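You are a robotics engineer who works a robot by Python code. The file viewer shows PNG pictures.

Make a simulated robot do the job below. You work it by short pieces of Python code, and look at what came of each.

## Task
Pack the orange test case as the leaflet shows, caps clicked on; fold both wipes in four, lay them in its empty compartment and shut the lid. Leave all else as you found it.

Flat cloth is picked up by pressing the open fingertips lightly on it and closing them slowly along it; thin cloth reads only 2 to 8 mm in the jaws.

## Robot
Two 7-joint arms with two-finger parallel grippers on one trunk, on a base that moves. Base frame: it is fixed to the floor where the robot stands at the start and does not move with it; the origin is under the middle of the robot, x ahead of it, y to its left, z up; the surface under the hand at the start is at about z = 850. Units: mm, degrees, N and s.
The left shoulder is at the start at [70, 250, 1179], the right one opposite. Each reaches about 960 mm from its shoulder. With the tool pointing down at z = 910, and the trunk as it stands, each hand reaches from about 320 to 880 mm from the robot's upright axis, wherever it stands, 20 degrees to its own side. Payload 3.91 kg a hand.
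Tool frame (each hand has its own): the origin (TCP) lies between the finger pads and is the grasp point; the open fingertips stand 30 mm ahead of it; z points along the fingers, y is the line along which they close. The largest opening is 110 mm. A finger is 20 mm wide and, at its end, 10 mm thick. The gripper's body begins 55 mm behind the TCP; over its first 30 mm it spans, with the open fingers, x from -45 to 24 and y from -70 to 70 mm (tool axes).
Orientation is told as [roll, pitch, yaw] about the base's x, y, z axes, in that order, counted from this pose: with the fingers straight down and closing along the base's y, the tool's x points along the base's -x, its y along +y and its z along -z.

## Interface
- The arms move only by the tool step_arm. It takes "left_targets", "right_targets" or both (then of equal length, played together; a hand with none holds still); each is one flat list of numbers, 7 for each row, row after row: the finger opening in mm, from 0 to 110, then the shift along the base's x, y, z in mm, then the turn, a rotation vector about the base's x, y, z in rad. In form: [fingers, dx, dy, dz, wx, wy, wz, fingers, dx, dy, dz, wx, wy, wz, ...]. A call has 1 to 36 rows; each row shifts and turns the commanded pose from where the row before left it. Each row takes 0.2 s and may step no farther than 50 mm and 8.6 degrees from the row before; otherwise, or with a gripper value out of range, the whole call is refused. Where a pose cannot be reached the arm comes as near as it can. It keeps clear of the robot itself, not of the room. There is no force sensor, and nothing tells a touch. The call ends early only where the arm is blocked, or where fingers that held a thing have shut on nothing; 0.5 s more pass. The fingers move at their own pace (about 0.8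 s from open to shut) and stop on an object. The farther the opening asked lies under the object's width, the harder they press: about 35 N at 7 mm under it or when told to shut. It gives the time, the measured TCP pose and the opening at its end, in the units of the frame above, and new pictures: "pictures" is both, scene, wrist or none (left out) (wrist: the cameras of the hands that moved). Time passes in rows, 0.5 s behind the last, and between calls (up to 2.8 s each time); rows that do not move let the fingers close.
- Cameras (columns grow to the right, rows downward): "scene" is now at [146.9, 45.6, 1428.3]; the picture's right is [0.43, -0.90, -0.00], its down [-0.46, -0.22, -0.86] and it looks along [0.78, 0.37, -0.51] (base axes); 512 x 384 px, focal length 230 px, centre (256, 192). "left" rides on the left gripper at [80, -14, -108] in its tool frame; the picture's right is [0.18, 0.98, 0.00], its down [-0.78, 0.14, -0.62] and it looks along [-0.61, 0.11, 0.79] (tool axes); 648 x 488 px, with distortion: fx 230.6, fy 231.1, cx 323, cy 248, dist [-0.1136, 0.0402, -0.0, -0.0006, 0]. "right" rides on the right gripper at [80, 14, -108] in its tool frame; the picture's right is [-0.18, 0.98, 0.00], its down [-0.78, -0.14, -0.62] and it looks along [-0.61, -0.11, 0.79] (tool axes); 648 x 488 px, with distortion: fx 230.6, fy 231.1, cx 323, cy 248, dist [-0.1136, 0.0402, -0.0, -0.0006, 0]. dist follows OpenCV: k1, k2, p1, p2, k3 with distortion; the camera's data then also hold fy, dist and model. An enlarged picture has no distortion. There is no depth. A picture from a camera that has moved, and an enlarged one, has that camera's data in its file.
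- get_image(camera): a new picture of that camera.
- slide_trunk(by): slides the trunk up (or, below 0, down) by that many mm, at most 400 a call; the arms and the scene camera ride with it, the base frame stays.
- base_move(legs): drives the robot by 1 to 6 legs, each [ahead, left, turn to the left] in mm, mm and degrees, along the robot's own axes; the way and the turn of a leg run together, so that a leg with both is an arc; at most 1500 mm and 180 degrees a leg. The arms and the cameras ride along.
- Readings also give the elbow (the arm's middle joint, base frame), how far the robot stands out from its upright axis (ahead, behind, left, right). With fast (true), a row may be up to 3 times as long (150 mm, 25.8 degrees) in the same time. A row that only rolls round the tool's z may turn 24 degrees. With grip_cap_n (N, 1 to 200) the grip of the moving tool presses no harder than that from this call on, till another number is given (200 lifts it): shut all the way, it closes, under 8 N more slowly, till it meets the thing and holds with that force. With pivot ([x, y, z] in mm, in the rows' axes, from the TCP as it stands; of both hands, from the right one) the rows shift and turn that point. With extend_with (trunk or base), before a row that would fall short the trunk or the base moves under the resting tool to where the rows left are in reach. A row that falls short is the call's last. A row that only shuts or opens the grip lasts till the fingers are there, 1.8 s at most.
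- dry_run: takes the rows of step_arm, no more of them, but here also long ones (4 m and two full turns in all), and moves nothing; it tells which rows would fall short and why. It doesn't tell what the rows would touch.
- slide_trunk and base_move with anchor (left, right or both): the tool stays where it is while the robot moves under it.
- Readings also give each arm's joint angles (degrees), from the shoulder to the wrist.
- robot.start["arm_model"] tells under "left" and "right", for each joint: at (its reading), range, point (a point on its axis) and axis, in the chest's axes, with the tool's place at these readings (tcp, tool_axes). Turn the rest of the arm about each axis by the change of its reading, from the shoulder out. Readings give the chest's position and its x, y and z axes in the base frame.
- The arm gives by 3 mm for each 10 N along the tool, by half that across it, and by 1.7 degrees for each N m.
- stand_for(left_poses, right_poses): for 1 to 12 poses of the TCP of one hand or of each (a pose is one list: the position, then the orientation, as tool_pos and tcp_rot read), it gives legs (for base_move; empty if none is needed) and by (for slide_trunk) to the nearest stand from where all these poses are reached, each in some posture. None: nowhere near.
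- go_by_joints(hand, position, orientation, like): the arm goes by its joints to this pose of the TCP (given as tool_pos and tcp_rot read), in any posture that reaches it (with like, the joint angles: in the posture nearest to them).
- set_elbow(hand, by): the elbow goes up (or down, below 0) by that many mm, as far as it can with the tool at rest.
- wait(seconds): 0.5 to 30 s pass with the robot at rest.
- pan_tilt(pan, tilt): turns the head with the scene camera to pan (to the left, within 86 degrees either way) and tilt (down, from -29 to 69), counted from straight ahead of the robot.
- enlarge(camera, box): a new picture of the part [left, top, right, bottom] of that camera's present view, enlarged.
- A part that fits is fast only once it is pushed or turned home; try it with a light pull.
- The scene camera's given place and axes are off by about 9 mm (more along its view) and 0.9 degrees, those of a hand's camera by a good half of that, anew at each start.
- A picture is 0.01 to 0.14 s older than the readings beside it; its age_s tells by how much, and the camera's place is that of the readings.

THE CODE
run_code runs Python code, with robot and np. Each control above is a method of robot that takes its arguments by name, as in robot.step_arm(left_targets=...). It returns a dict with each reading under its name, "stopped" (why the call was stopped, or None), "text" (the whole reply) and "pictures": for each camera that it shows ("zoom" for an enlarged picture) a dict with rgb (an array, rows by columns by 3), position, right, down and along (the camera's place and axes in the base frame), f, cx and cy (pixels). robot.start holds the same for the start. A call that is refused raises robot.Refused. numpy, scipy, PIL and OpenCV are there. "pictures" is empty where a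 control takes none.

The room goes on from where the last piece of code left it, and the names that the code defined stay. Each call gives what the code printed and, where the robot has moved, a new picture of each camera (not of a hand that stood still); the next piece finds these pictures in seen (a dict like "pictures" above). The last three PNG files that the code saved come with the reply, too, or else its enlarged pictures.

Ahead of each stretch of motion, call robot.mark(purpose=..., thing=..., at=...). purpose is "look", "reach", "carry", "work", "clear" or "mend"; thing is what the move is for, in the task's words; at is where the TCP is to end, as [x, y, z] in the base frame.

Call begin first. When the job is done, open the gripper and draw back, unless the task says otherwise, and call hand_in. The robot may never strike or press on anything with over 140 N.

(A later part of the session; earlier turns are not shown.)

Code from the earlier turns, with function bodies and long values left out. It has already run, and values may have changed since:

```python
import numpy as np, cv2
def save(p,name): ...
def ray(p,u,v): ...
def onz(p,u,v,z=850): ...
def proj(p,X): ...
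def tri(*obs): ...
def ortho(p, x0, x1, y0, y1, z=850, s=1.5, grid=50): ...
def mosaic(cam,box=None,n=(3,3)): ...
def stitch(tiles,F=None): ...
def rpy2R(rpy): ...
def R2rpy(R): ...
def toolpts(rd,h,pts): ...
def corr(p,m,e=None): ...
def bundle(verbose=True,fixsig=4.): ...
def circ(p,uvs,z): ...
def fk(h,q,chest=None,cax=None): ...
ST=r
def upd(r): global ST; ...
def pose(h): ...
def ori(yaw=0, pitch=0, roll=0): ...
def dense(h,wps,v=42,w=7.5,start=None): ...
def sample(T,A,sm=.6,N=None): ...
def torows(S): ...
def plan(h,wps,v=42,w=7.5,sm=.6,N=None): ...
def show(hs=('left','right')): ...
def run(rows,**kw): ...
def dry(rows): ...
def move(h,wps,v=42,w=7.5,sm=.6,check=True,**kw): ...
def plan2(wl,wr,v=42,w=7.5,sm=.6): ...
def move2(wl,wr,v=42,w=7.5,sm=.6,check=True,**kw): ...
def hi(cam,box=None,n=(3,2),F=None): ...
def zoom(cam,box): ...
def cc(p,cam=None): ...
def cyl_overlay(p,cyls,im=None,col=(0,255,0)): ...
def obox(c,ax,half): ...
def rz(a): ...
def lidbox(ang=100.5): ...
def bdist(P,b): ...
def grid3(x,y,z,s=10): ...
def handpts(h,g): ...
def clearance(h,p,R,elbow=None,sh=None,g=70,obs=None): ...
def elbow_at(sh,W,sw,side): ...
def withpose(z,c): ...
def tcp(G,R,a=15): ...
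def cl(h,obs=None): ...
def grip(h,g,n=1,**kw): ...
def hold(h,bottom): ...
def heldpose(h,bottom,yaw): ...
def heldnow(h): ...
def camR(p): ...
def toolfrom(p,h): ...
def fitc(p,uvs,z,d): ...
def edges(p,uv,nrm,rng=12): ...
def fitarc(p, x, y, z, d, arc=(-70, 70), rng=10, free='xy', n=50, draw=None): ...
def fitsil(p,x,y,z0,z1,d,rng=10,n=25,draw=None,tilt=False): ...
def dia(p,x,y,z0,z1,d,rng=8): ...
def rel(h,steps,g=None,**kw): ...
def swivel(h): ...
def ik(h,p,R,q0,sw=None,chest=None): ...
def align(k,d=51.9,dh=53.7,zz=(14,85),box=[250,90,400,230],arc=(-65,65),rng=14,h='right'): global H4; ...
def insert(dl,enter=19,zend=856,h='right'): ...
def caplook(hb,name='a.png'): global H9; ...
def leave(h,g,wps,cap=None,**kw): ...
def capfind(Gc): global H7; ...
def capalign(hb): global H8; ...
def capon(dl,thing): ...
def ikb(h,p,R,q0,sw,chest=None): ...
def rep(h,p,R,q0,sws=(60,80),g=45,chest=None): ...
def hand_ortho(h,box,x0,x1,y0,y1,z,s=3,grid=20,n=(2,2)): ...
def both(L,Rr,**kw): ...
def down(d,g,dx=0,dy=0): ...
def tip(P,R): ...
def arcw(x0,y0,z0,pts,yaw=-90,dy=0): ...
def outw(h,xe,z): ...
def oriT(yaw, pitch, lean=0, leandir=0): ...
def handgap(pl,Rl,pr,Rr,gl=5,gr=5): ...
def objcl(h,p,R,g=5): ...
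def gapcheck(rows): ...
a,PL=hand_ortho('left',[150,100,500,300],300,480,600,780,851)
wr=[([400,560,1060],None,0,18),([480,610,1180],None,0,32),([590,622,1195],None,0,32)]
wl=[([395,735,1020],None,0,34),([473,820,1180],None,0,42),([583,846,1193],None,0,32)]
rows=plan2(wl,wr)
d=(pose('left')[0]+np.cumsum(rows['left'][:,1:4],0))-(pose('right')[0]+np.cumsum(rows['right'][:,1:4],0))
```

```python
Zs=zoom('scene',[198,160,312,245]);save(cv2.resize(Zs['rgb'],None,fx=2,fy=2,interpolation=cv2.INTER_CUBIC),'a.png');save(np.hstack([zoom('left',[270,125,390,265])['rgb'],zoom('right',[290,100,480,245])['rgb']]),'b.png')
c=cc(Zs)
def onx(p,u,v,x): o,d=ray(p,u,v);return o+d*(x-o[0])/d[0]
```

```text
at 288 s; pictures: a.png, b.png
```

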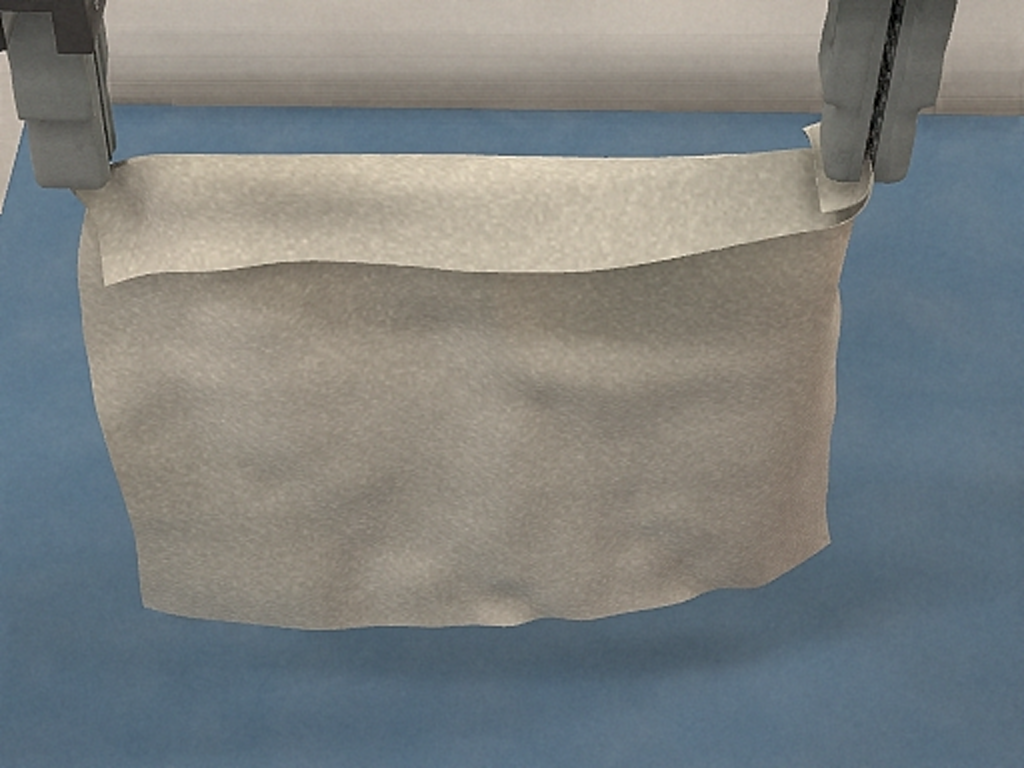

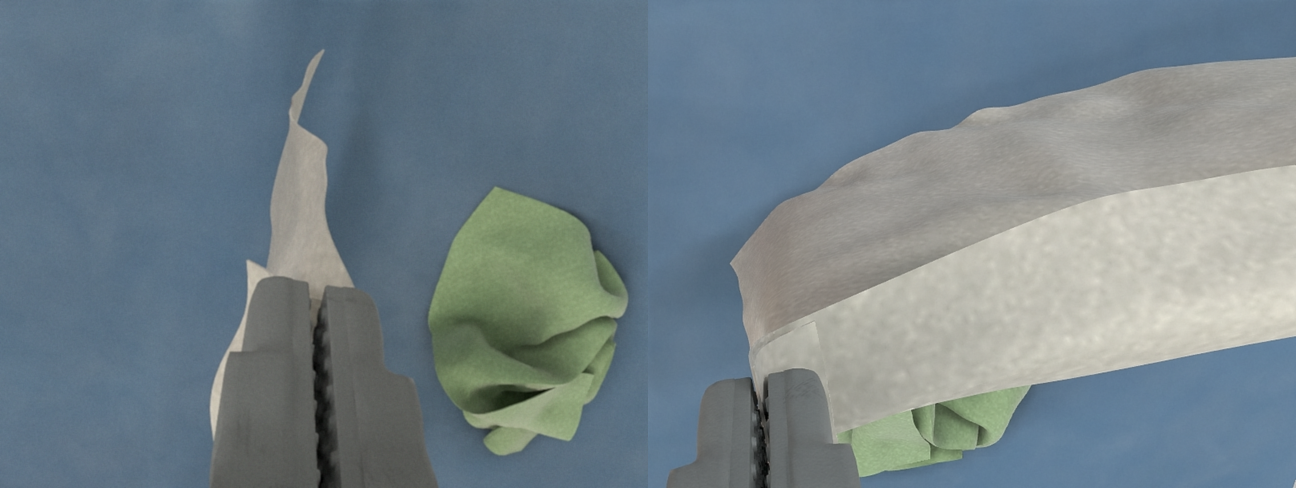

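```python
robot.mark(purpose='mend',thing='white wipe: lay it flat',at=[385,622,935])
pl,_=pose('left');pr,_=pose('right')
P=[(635,1150),(625,1108),(450,950),(385,936)]
r=move2([([x-7,848,z-2],None,0) for x,z in P],[([x,621,z],None,0) for x,z in P],v=24);cl('right')
HS7=hi('scene',[180,215,330,340],(2,2));save(HS7,'a.png')
```

```text
left [378.4, 847.9, 933.9] [-0.2, 0.2, -90.0] g 1.8 elbow [402.0, 1185.0, 1274.0] q [81.6, 33.5, -118.4, 124.2, 64.0, -67.9, 7.7]
right [384.6, 621.5, 936.1] [0.2, 0.2, -0.1] g 1.8 elbow [421.0, 299.0, 1307.8] q [87.6, 29.1, -124.4, 123.0, -113.2, 61.9, -79.5]
t 293.0 base [-6.0, 730.5, -0.1] chest [-0.7, 729.5, 1333.7] out [500.0, 290.0, 540.0, 510.0]
clear {'fing': (55, 'table'), 'body': (120, 'caseL'), 'cam': (177, 'table'), 'wrist': (172, 'table'), 'fore': (141, 'lidtop'), 'elbow': (120, 'lidtop'), 'upper': (147, 'lidtop')}
at 293 s; pictures: scene, right, left, a.png
```

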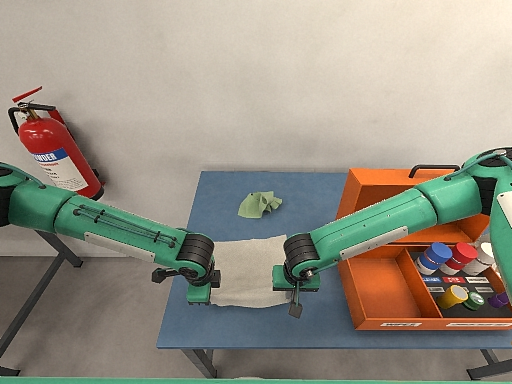

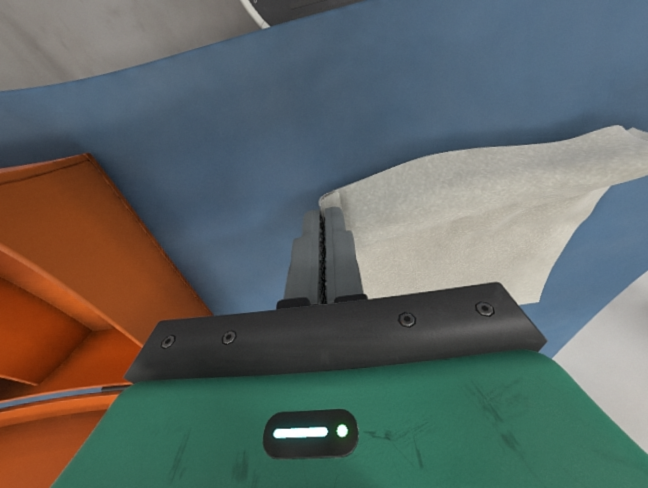

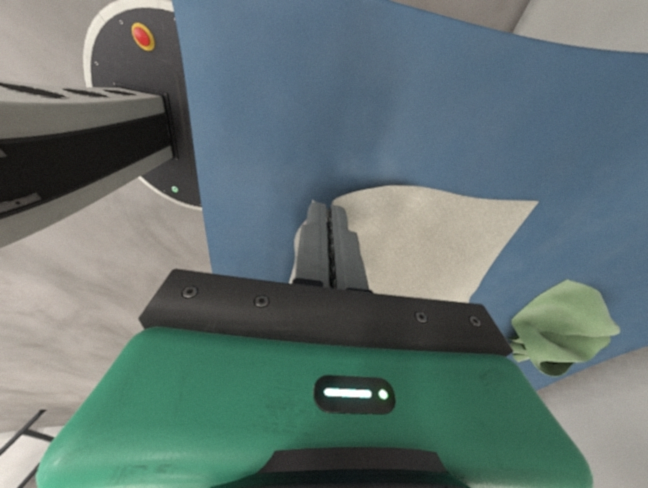

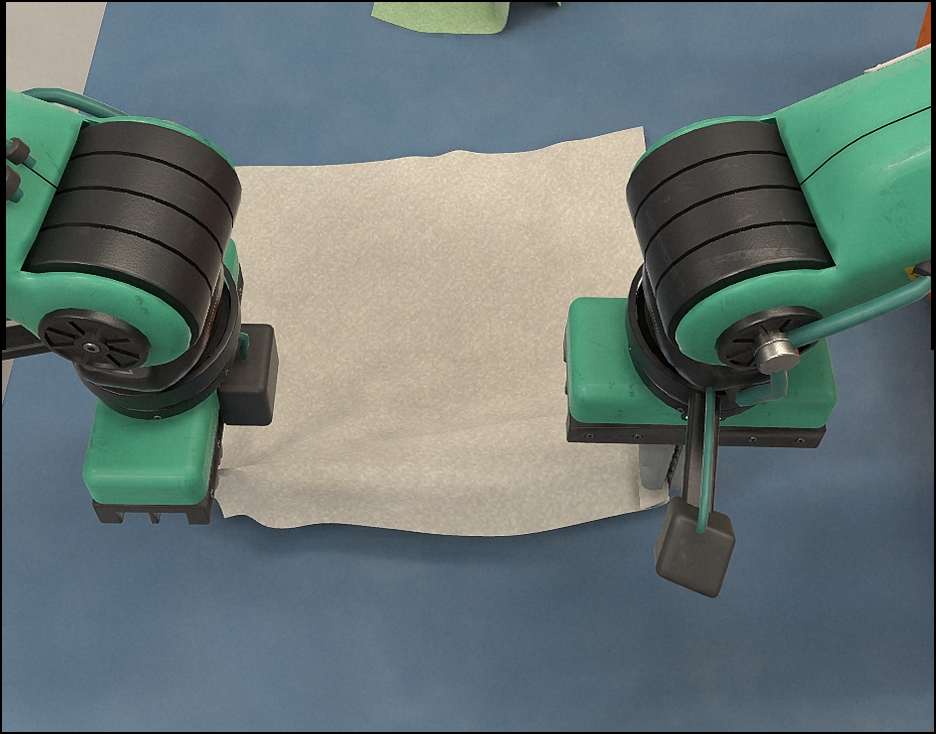

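```python
r=both([[0,4,0,-10],[0,9,0,-15],[0,9,0,-14],[0,3,0,-8]],[[0,-4,0,-8],[0,-8,0,-14],[0,-7,0,-14],[0,-3,0,-8]])
save(np.hstack([zoom('left',[230,140,430,290])['rgb'],zoom('right',[250,140,450,290])['rgb']]),'b.png');save(hi('scene',[180,215,330,340],(2,2)),'a.png')
```

```text
left [402.8, 848.0, 886.2] [0.1, 0.1, -90.5] g 1.8 elbow [401.9, 1175.9, 1249.2] q [77.5, 31.9, -119.5, 116.3, 61.6, -64.1, 3.5]
right [362.6, 621.3, 892.4] [0.3, 0.1, -0.1] g 1.8 elbow [420.0, 306.0, 1272.0] q [81.9, 28.0, -126.6, 121.6, -120.5, 60.9, -75.7]
t 294.4 base [-6.0, 730.5, -0.1] chest [-0.8, 729.5, 1333.7] out [510.0, 290.0, 530.0, 510.0]
at 295 s; pictures: scene, right, left, b.png, a.png
```

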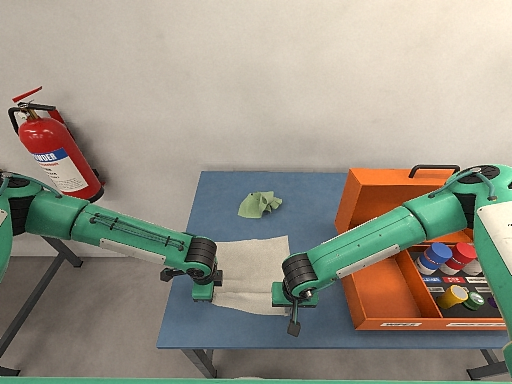

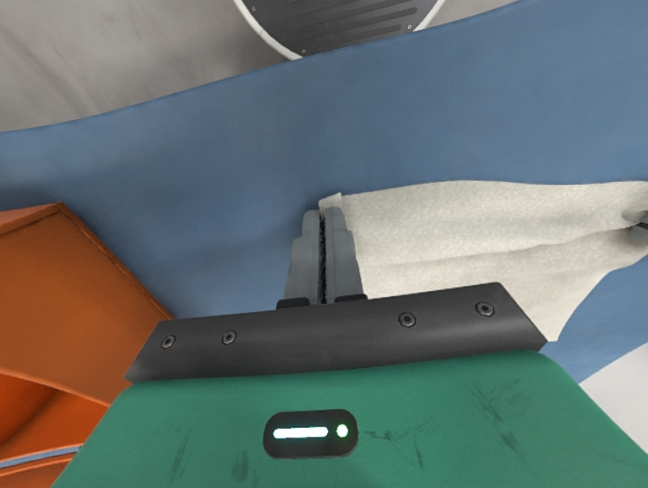

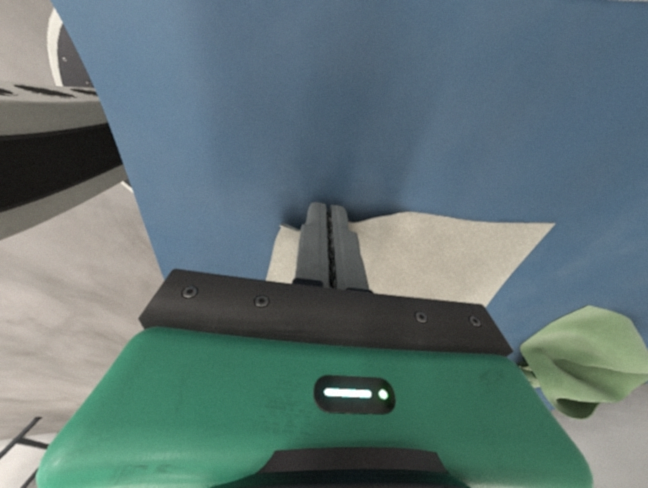

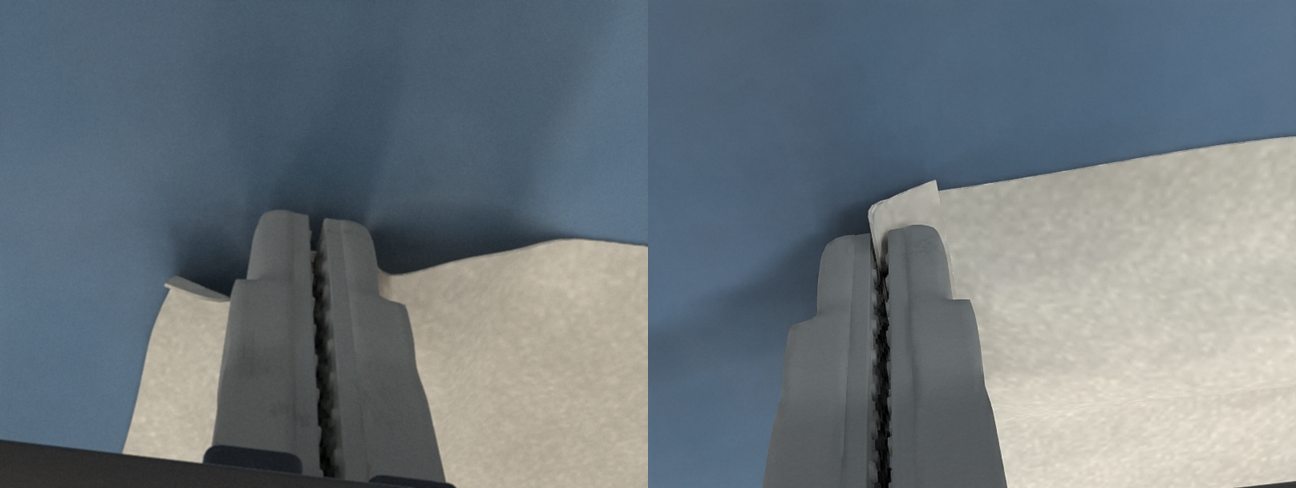

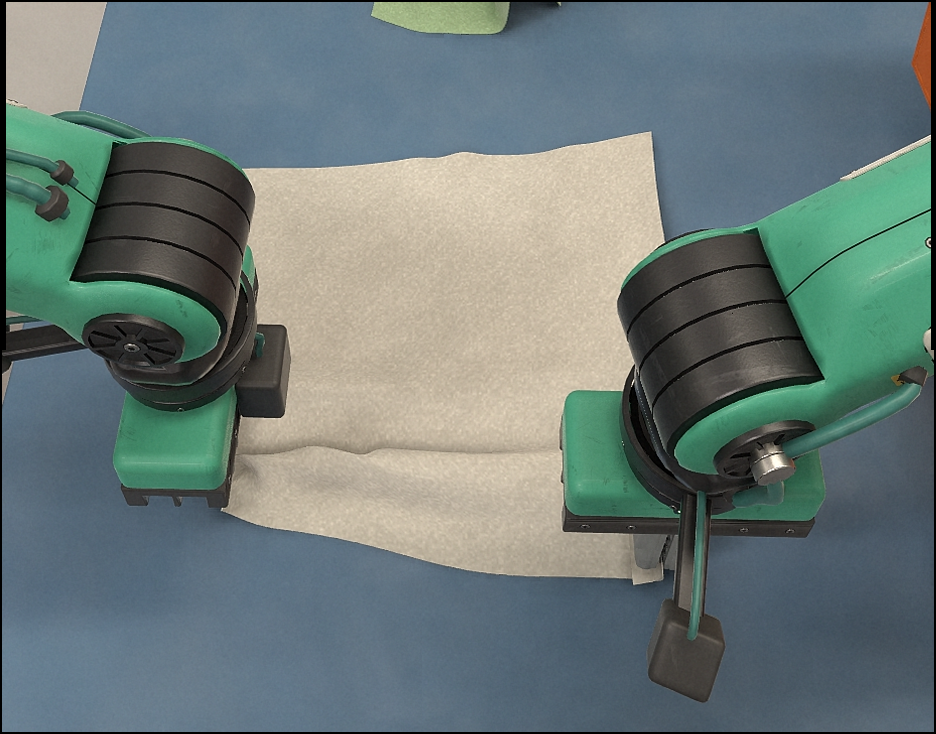

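```python
r=both([[40,0,0,0]],[[60,0,0,0]])
save(np.hstack([zoom('left',[230,140,430,290])['rgb'],zoom('right',[250,140,450,290])['rgb']]),'b.png')
a,PL=hand_ortho('left',[150,100,500,300],320,480,760,900,851);b,PR=hand_ortho('right',[150,100,500,300],320,480,560,700,855);save(np.hstack([a,b]),'a.png')
```

```text
left [402.9, 848.1, 887.2] [0.1, 0.1, -90.4] g 39.9 elbow [402.2, 1176.9, 1248.9] q [77.6, 32.0, -119.4, 116.4, 61.8, -64.1, 3.4]
right [362.6, 621.6, 892.2] [0.3, 0.3, -0.1] g 60.3 elbow [420.0, 307.1, 1271.1] q [81.9, 27.9, -126.5, 121.5, -120.3, 60.8, -75.9]
t 295.6 base [-6.0, 730.5, -0.1] chest [-0.8, 729.5, 1333.6] out [510.0, 290.0, 530.0, 510.0]
at 296 s; pictures: scene, right, left, b.png, a.png
```

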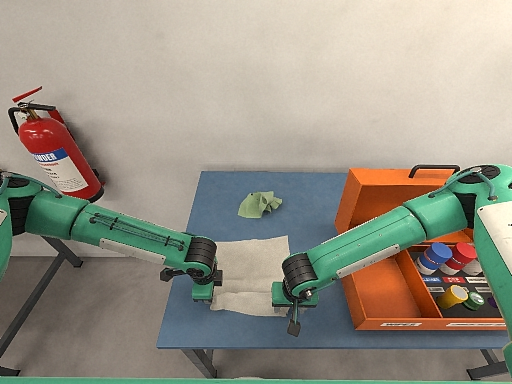

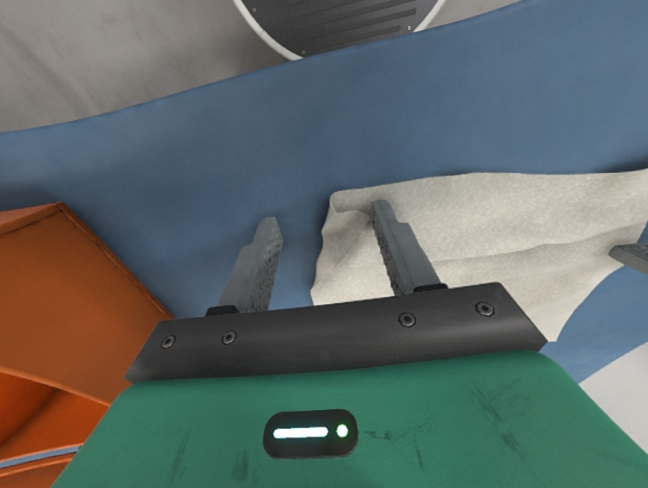

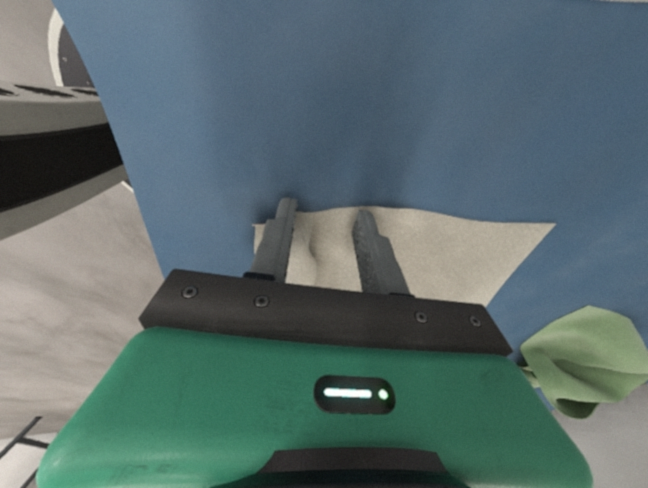

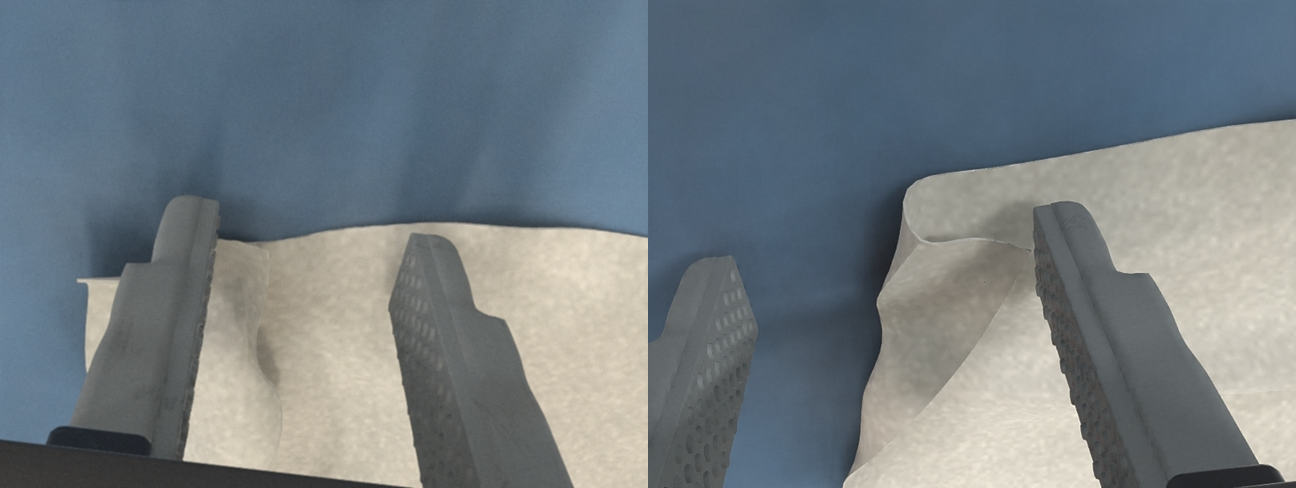

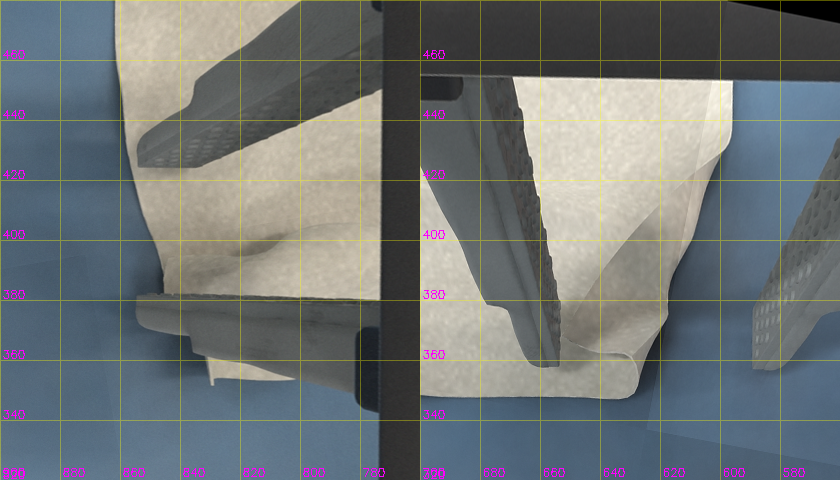

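```python
L=[[40,0,-3,10],[40,-3,-16,2],[40,-2,-6,-12],[40,0,0,-7],[50,-5,0,0],[60,-5,0,0],[70,-5,0,0],[76,-3,0,0],[76,0,0,0]]
Rr_=[[60,-1,-5,3],[60,-2,-7,4],[60,-3,-8,2],[60,-3,-9,-1],[60,-3,-9,-4],[60,-3,-9,-4],[60,-2,-8,-2],[60,-1,-6,-1],[60,0,0,0]]
r=both(L,Rr_)
save(np.hstack([zoom('left',[200,140,450,290])['rgb'],zoom('right',[300,120,520,290])['rgb']]),'b.png');save(hi('scene',[180,215,330,340],(2,2)),'a.png')
```

```text
left [380.4, 821.9, 882.7] [-0.2, 0.0, -90.5] g 76.2 elbow [412.0, 1153.0, 1237.9] q [75.9, 28.2, -119.5, 117.1, 60.0, -65.3, 8.4]
right [344.6, 560.0, 888.9] [0.4, 0.2, -0.1] g 60.3 elbow [374.8, 237.8, 1260.9] q [78.8, 39.5, -126.4, 126.2, -126.2, 62.2, -81.1]
t 297.6 base [-6.0, 730.5, -0.1] chest [-1.4, 728.7, 1334.7] out [500.0, 290.0, 500.0, 580.0]
at 298 s; pictures: scene, right, left, b.png, a.png
```

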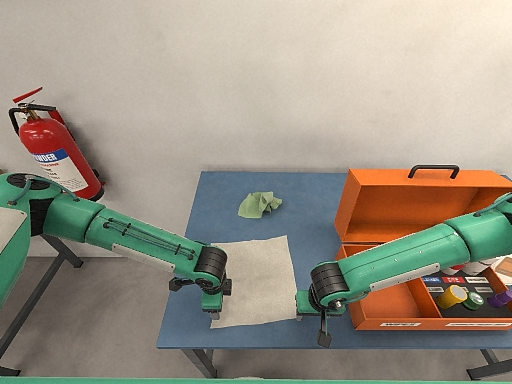

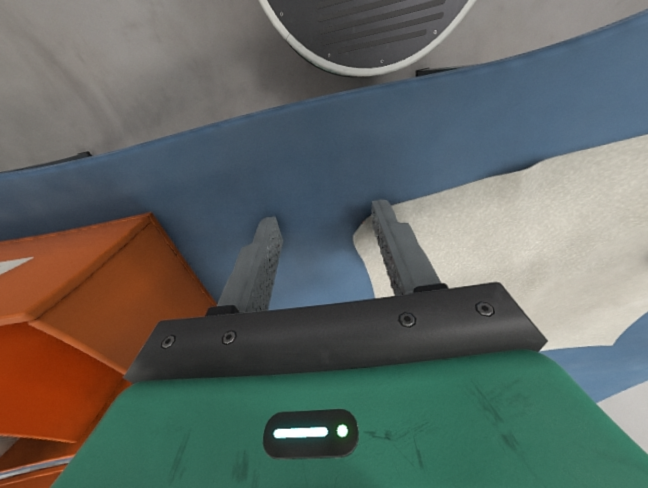

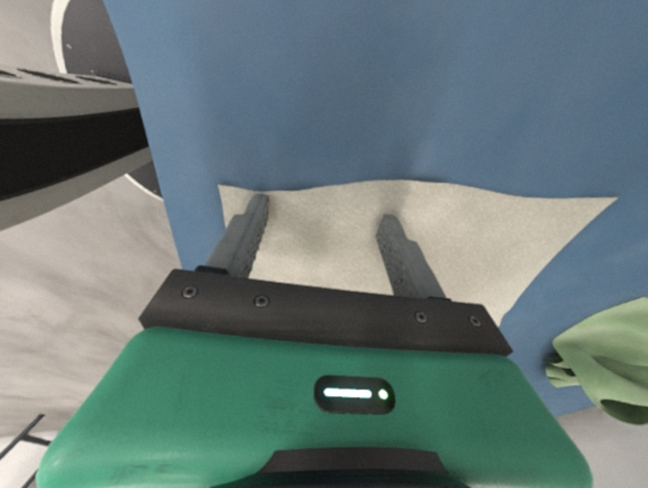

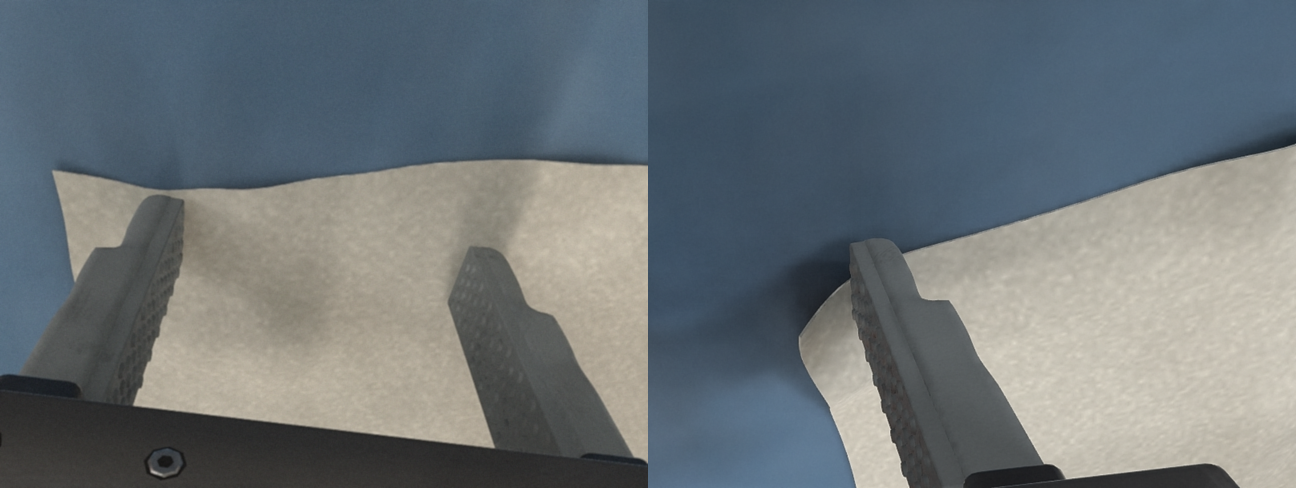

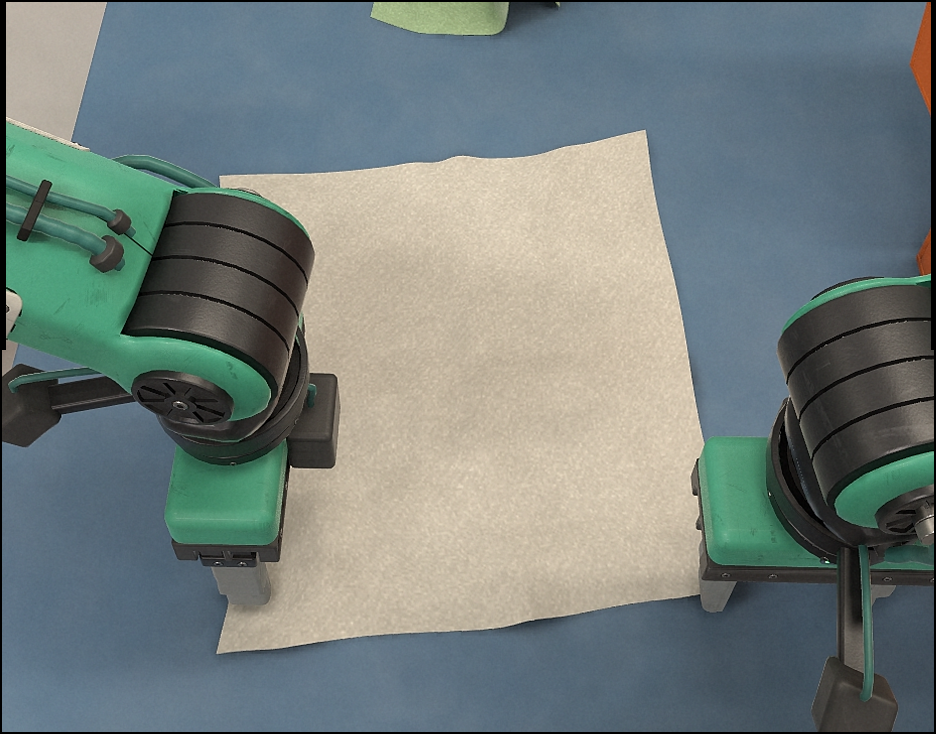

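```python
HS7=hi('scene',[180,215,330,340],(2,2));c=cc(HS7)
K={n:onz(c,*uv,854)[:2] for n,uv in dict(FL=(219,176),FR=(646,130),NL=(217,654),NR=(722,594)).items()};print(K)
mL=(K['FL']+K['NL'])/2;mR=(K['FR']+K['NR'])/2;u=(mL-mR)/np.linalg.norm(mL-mR);a=np.degrees(np.arctan2(-u[0],u[1]));print(mL,mR,a)
Rw=ori(-90+a);pl,_=pose('left');pr,_=pose('right')
tl=mL-u*20+[-5,-3];tr=mR+u*20
robot.mark(purpose='reach',thing='centre line of the white wipe',at=[*tr,884])
r=move2([(pl+[0,0,30],None,76,20),([*tl,925],Rw,44)],[(pr+[0,0,35],None,60,20),([430,600,945],ori(-60),46),([*tr,925],Rw,44)]);cl('right')
a_,PL=hand_ortho('left',[20,60,630,300],290,640,740,900,851,s=2.2,n=(3,2));b,PR=hand_ortho('right',[20,60,630,300],290,640,560,720,854,s=2.2,n=(3,2));save(np.hstack([a_,b]),'a.png')
```

```text
{'FL': array([583.98, 877.36]), 'FR': array([624.53, 603.06]), 'NL': array([315.27, 838.61]), 'NR': array([345.18, 589.39])}
[449.63 857.99] [484.86 596.23] 7.664810073689625
left [447.0, 835.8, 922.6] [0.4, 0.1, -82.0] g 44.4 elbow [408.8, 1171.0, 1267.1] q [80.2, 31.2, -114.5, 112.9, 68.7, -67.0, 6.0]
right [482.4, 615.7, 925.2] [-0.3, 0.1, -82.0] g 44.4 elbow [399.0, 276.9, 1246.0] q [76.0, 33.0, -107.0, 107.6, -109.5, 70.7, -18.3]
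t 301.1 base [-6.0, 730.5, -0.1] chest [-0.3, 729.3, 1334.6] out [550.0, 290.0, 520.0, 530.0]
clear {'fing': (44, 'table'), 'body': (128, 'table'), 'cam': (166, 'table'), 'wrist': (137, 'lidL'), 'fore': (87, 'lidL'), 'elbow': (88, 'lidtop'), 'upper': (128, 'lidtop')}
at 301 s; pictures: scene, right, left, a.png
```

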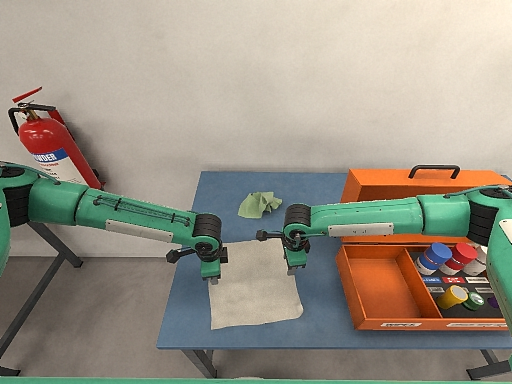

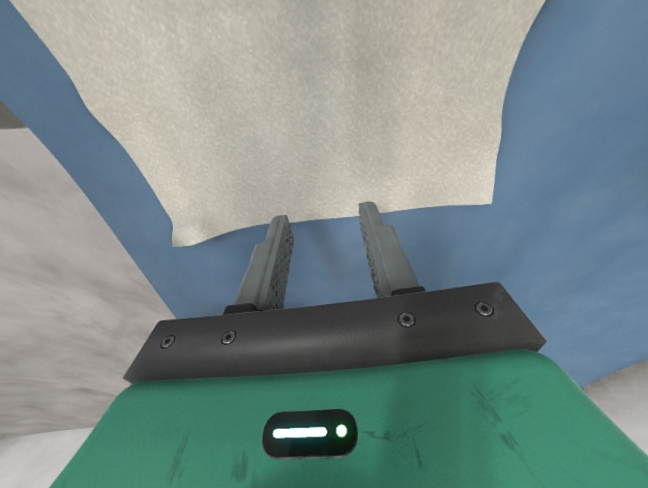

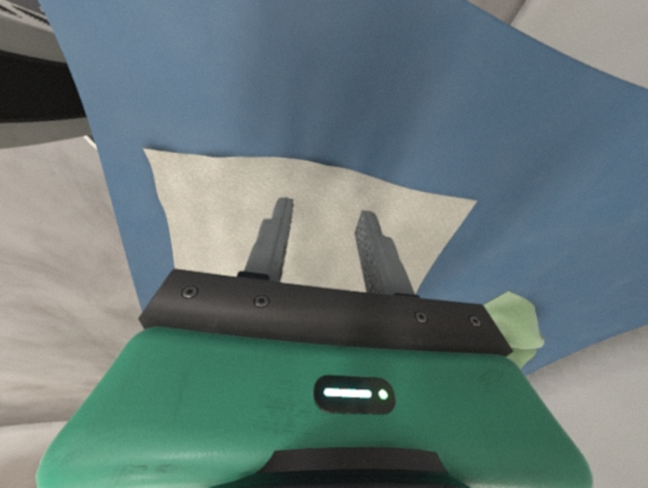

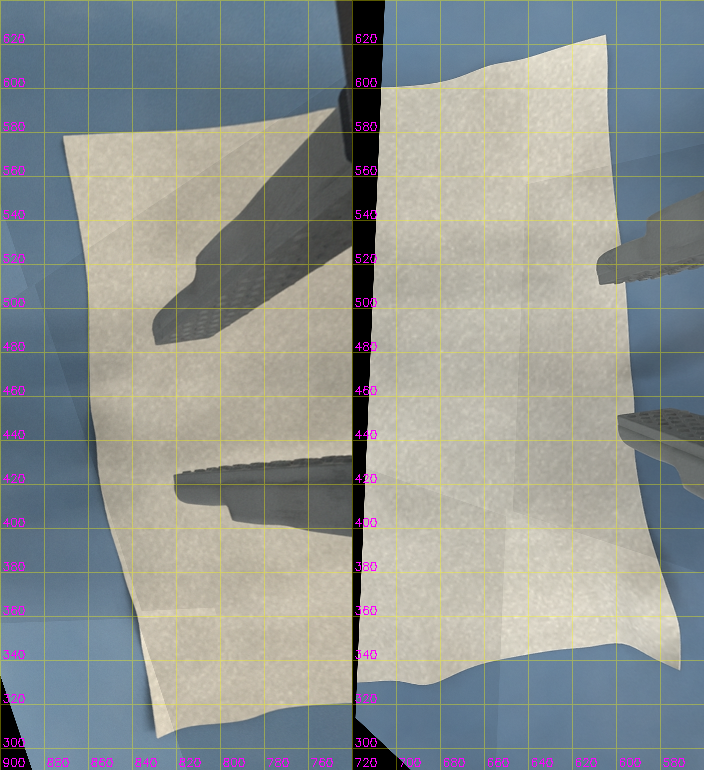

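```python
robot.mark(purpose='work',thing='white wipe: first fold',at=[480,612,1050])
r=both(down(922.6-879,44,-3.5,3),down(925.2-880.8,44,-2.5,-3.5))
CLOSE=[[g,0,0,0] for g in(30,16,0)]
r=both(CLOSE,CLOSE)
assert min(ST['left_gripper_width'],ST['right_gripper_width'])>1.2
up=[[0,0,0,d] for d in(6,12,18,22,24,24,22,18,12,6)]
r=both(up,up)
save(zoom('scene',[180,190,330,310]),'a.png');save(np.hstack([zoom('left',[240,90,420,260])['rgb'],zoom('right',[200,20,460,260])['rgb']]),'b.png')
```

```text
left [442.7, 838.8, 882.6] [0.3, 0.0, -82.1] g 44.4 elbow [406.9, 1165.0, 1245.0] q [76.7, 30.2, -116.6, 109.4, 65.4, -63.8, 5.8]
right [480.1, 612.4, 883.5] [-0.1, 0.1, -81.9] g 44.4 elbow [394.9, 283.0, 1223.0] q [72.3, 32.2, -108.5, 104.0, -113.0, 67.5, -19.1]
t 302.3 base [-6.0, 730.5, -0.1] chest [-2.0, 729.4, 1335.5] out [540.0, 290.0, 520.0, 520.0]
left [443.3, 838.1, 882.1] [-0.1, 0.0, -82.4] g 6.0 elbow [406.9, 1165.0, 1245.0] q [76.7, 30.2, -116.5, 109.1, 65.9, -63.7, 5.0]
right [479.8, 612.9, 883.5] [0.1, 0.0, -82.0] g 2.1 elbow [394.9, 283.0, 1223.0] q [72.3, 32.1, -108.5, 104.1, -113.3, 67.7, -18.7]
t 308.7 base [-6.0, 730.5, -0.1] chest [-2.2, 729.2, 1335.2] out [540.0, 290.0, 520.0, 520.0]
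left [443.0, 839.6, 1042.7] [0.1, 0.3, -82.2] g 1.8 elbow [403.0, 1191.9, 1339.0] q [92.2, 34.8, -109.0, 121.6, 81.8, -74.3, 5.4]
right [480.0, 612.2, 1045.1] [0.0, -0.1, -81.9] g 2.1 elbow [396.2, 257.0, 1306.1] q [86.0, 36.6, -100.7, 116.1, -99.0, 79.8, -17.4]
t 311.1 base [-6.0, 730.5, -0.1] chest [-0.4, 729.5, 1332.6] out [550.0, 290.0, 540.0, 550.0]
at 312 s; pictures: scene, right, left, a.png, b.png
```

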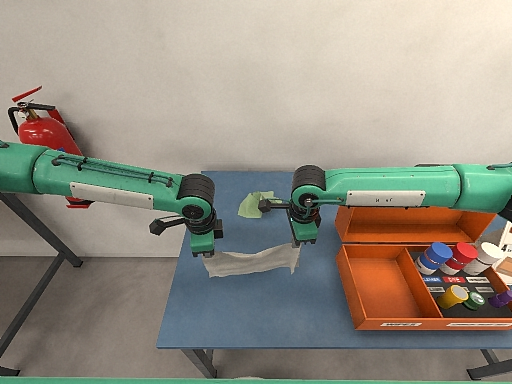

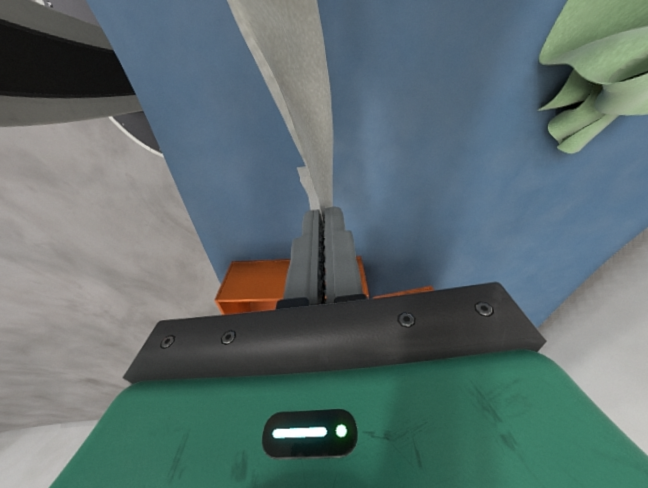

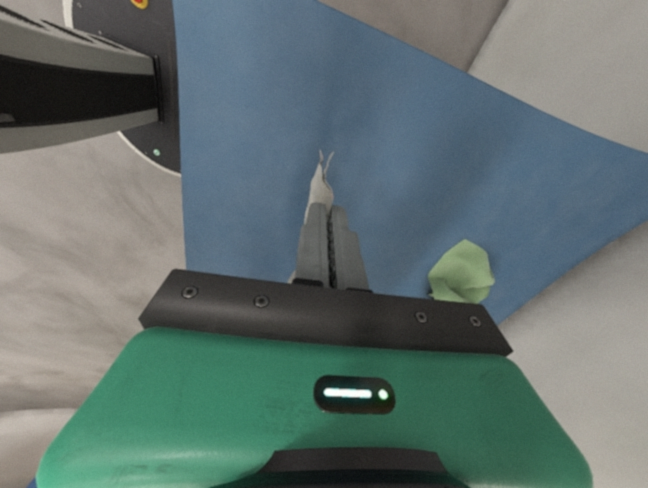

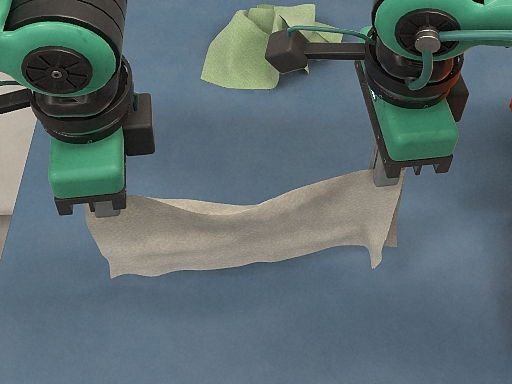

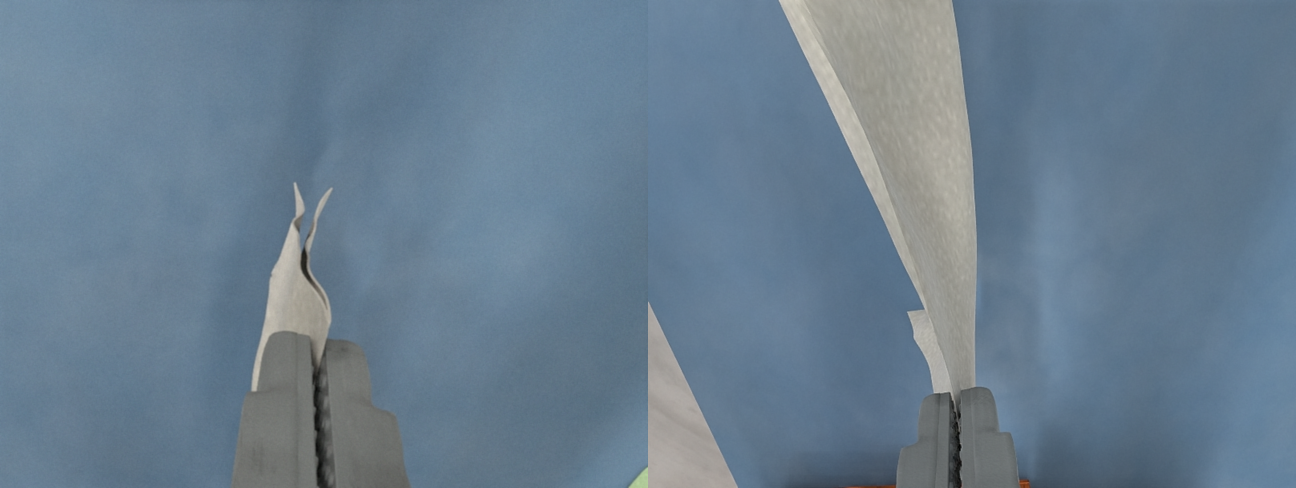

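```python
def layw(y,dx,dz,pts):
    w=[]
    for x,z,roll in pts:
        R=ori(-90,0,roll);w.append((tip([x+dx,y,z+dz],R),R,0))
    return w
pts=[(345,1012,0),(345,985,0),(455,885,-20),(482,868,-28)]
R=ori(-90,0,-28);rep('right',tip([510,622,880],R),R,ST['right_joint angles'],(70,90))
r=move2(layw(857,-6,-2,pts),layw(621,0,0,pts),v=24,w=5);cl('right')
HS7=hi('scene',[180,215,330,340],(2,2));save(HS7,'a.png')
save(np.hstack([zoom('left',[130,130,430,290])['rgb'],zoom('right',[170,100,430,290])['rgb']]),'b.png')
```

```text
right [524, 622, 906] ((71, 'table'), 'body') sw70 [81, 20, -117, 79, -67, 74, -38] cl 22 | sw90 [68, 24, -96, 79, -83, 87, -35] cl 20
left [489.8, 855.9, 892.5] [-27.9, -0.2, -90.1] g 2.1 elbow [416.0, 1142.9, 1237.9] q [75.6, 26.8, -110.7, 86.0, 103.2, -76.4, -34.6]
right [496.1, 621.2, 894.5] [-28.3, 0.1, -90.1] g 2.1 elbow [410.9, 324.0, 1208.0] q [70.6, 25.6, -102.4, 83.8, -81.1, 82.1, -33.2]
t 315.7 base [-6.0, 730.5, -0.1] chest [0.2, 729.5, 1335.0] out [660.0, 290.0, 500.0, 490.0]
clear {'fing': (11, 'table'), 'body': (58, 'table'), 'cam': (106, 'table'), 'wrist': (114, 'table'), 'fore': (30, 'lidL'), 'elbow': (39, 'lidtop'), 'upper': (102, 'lidtop')}
at 316 s; pictures: scene, right, left, a.png, b.png
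```

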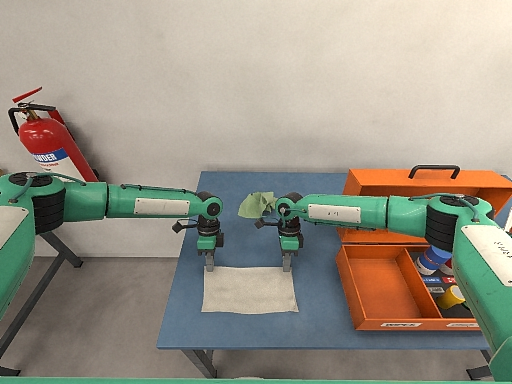

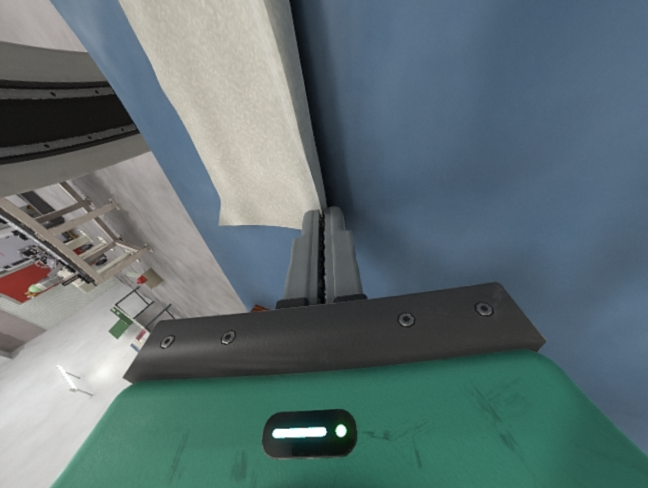

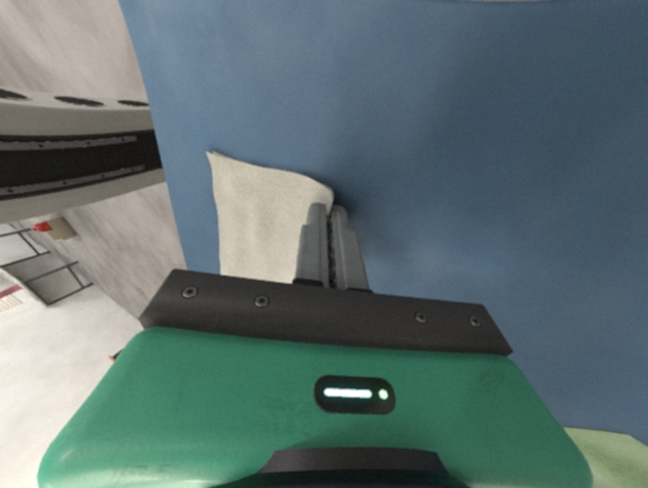

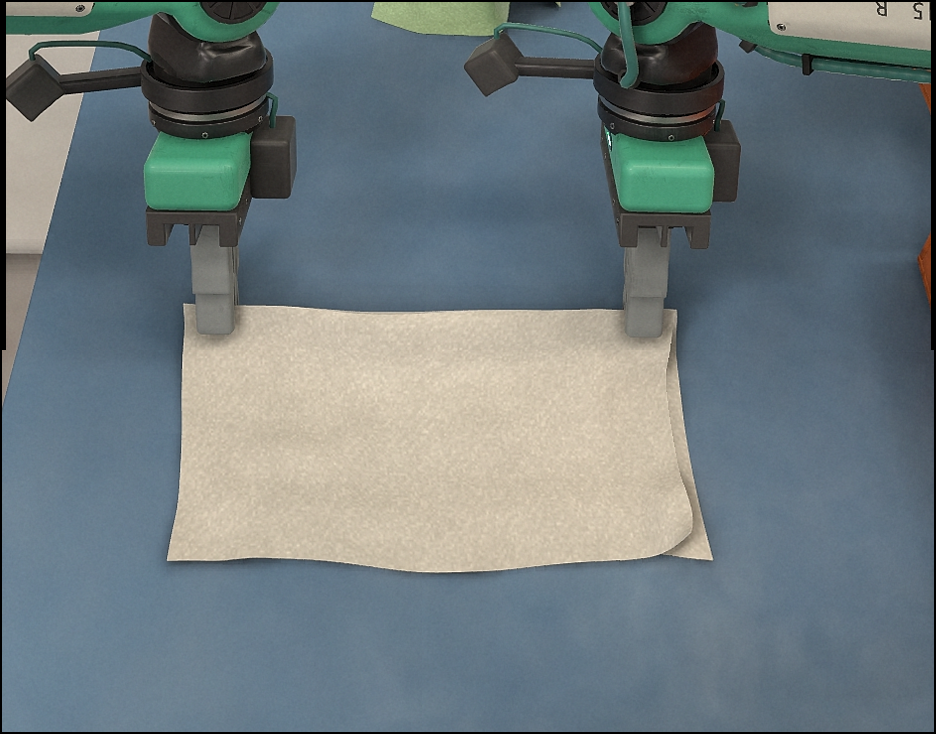

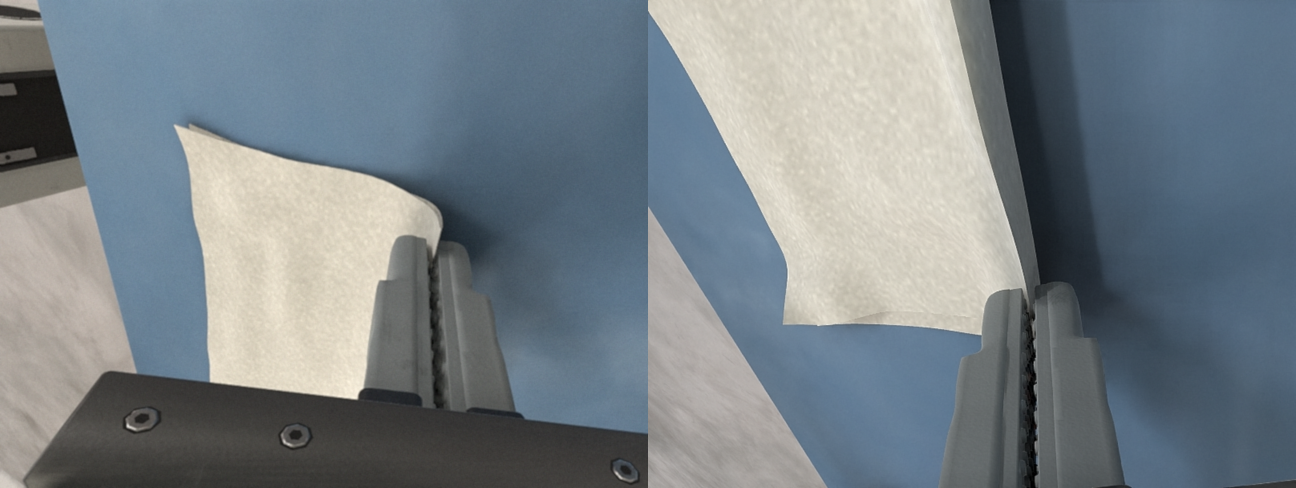

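```python
r=both([[20,0,0,0]],[[20,0,0,0]])
Rr=ori(0,5);Rl=ori(180,5);pl,Rl0=pose('left');pr,Rr0=pose('right')
wl=[(pl+[24,0,3],None,20,13),(pl+[28,0,35],ori(-95,0,-20),30,22),([495,815,960],ori(-140,3),70),([486,745,950],ori(-178,5),80),(tip([474,734,905],Rl),Rl,80,22)]
wr=[(pr+[22,0,3],None,20,13),(pr+[10,0,40],ori(-85,0,-15),30,22),([390,630,965],ori(-45,3),70),([366,715,950],ori(-2,5),80),(tip([377,738,905],Rr),Rr,80,22)]
rows=plan2(wl,wr);print(gapcheck(rows),dry(rows))
assert gapcheck(rows).min()>20 and 'every row' in dry(rows)
robot.mark(purpose='reach',thing='middle of the folded white wipe',at=[374,738,884])
r=run(rows)
a,PL=hand_ortho('left',[60,60,600,300],320,530,560,910,851,s=2.2,n=(3,2));b,PR=hand_ortho('right',[60,60,600,300],320,530,560,910,854,s=2.2,n=(3,2))
save(np.vstack([a,b]),'a.png');save(zoom('right',[140,160,240,250]),'b.png')
```

```text
left [490.5, 856.0, 892.3] [-27.9, -0.2, -90.0] g 20.1 elbow [416.9, 1143.1, 1238.1] q [75.6, 26.7, -110.6, 85.9, 103.3, -76.5, -34.7]
right [495.9, 621.1, 894.6] [-28.3, 0.1, -90.2] g 20.1 elbow [410.9, 324.0, 1208.0] q [70.5, 25.6, -102.4, 83.8, -81.1, 82.1, -33.2]
t 316.4 base [-6.0, 730.5, -0.1] chest [0.0, 729.5, 1334.9] out [660.0, 290.0, 500.0, 490.0]
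[85. 84. 80. 73. 64. 61. 66. 80. 93. 95. 79. 53. 36. 28. 30. 34. 31. 27.] every row is in reach
left [476.9, 734.8, 934.5] [-0.1, -5.0, -179.5] g 78.9 elbow [450.1, 1070.2, 1277.9] q [82.7, 15.7, -113.2, 98.6, 83.6, -66.8, -94.9]
right [374.5, 737.9, 934.9] [0.1, -4.9, 0.0] g 78.0 elbow [452.2, 407.0, 1262.0] q [80.7, 13.0, -116.3, 116.4, -117.0, 71.2, -68.7]
t 320.8 base [-6.0, 730.5, -0.1] chest [-0.3, 729.5, 1334.7] out [600.0, 290.0, 420.0, 400.0]
at 321 s; pictures: scene, right, left, a.png, b.png
```

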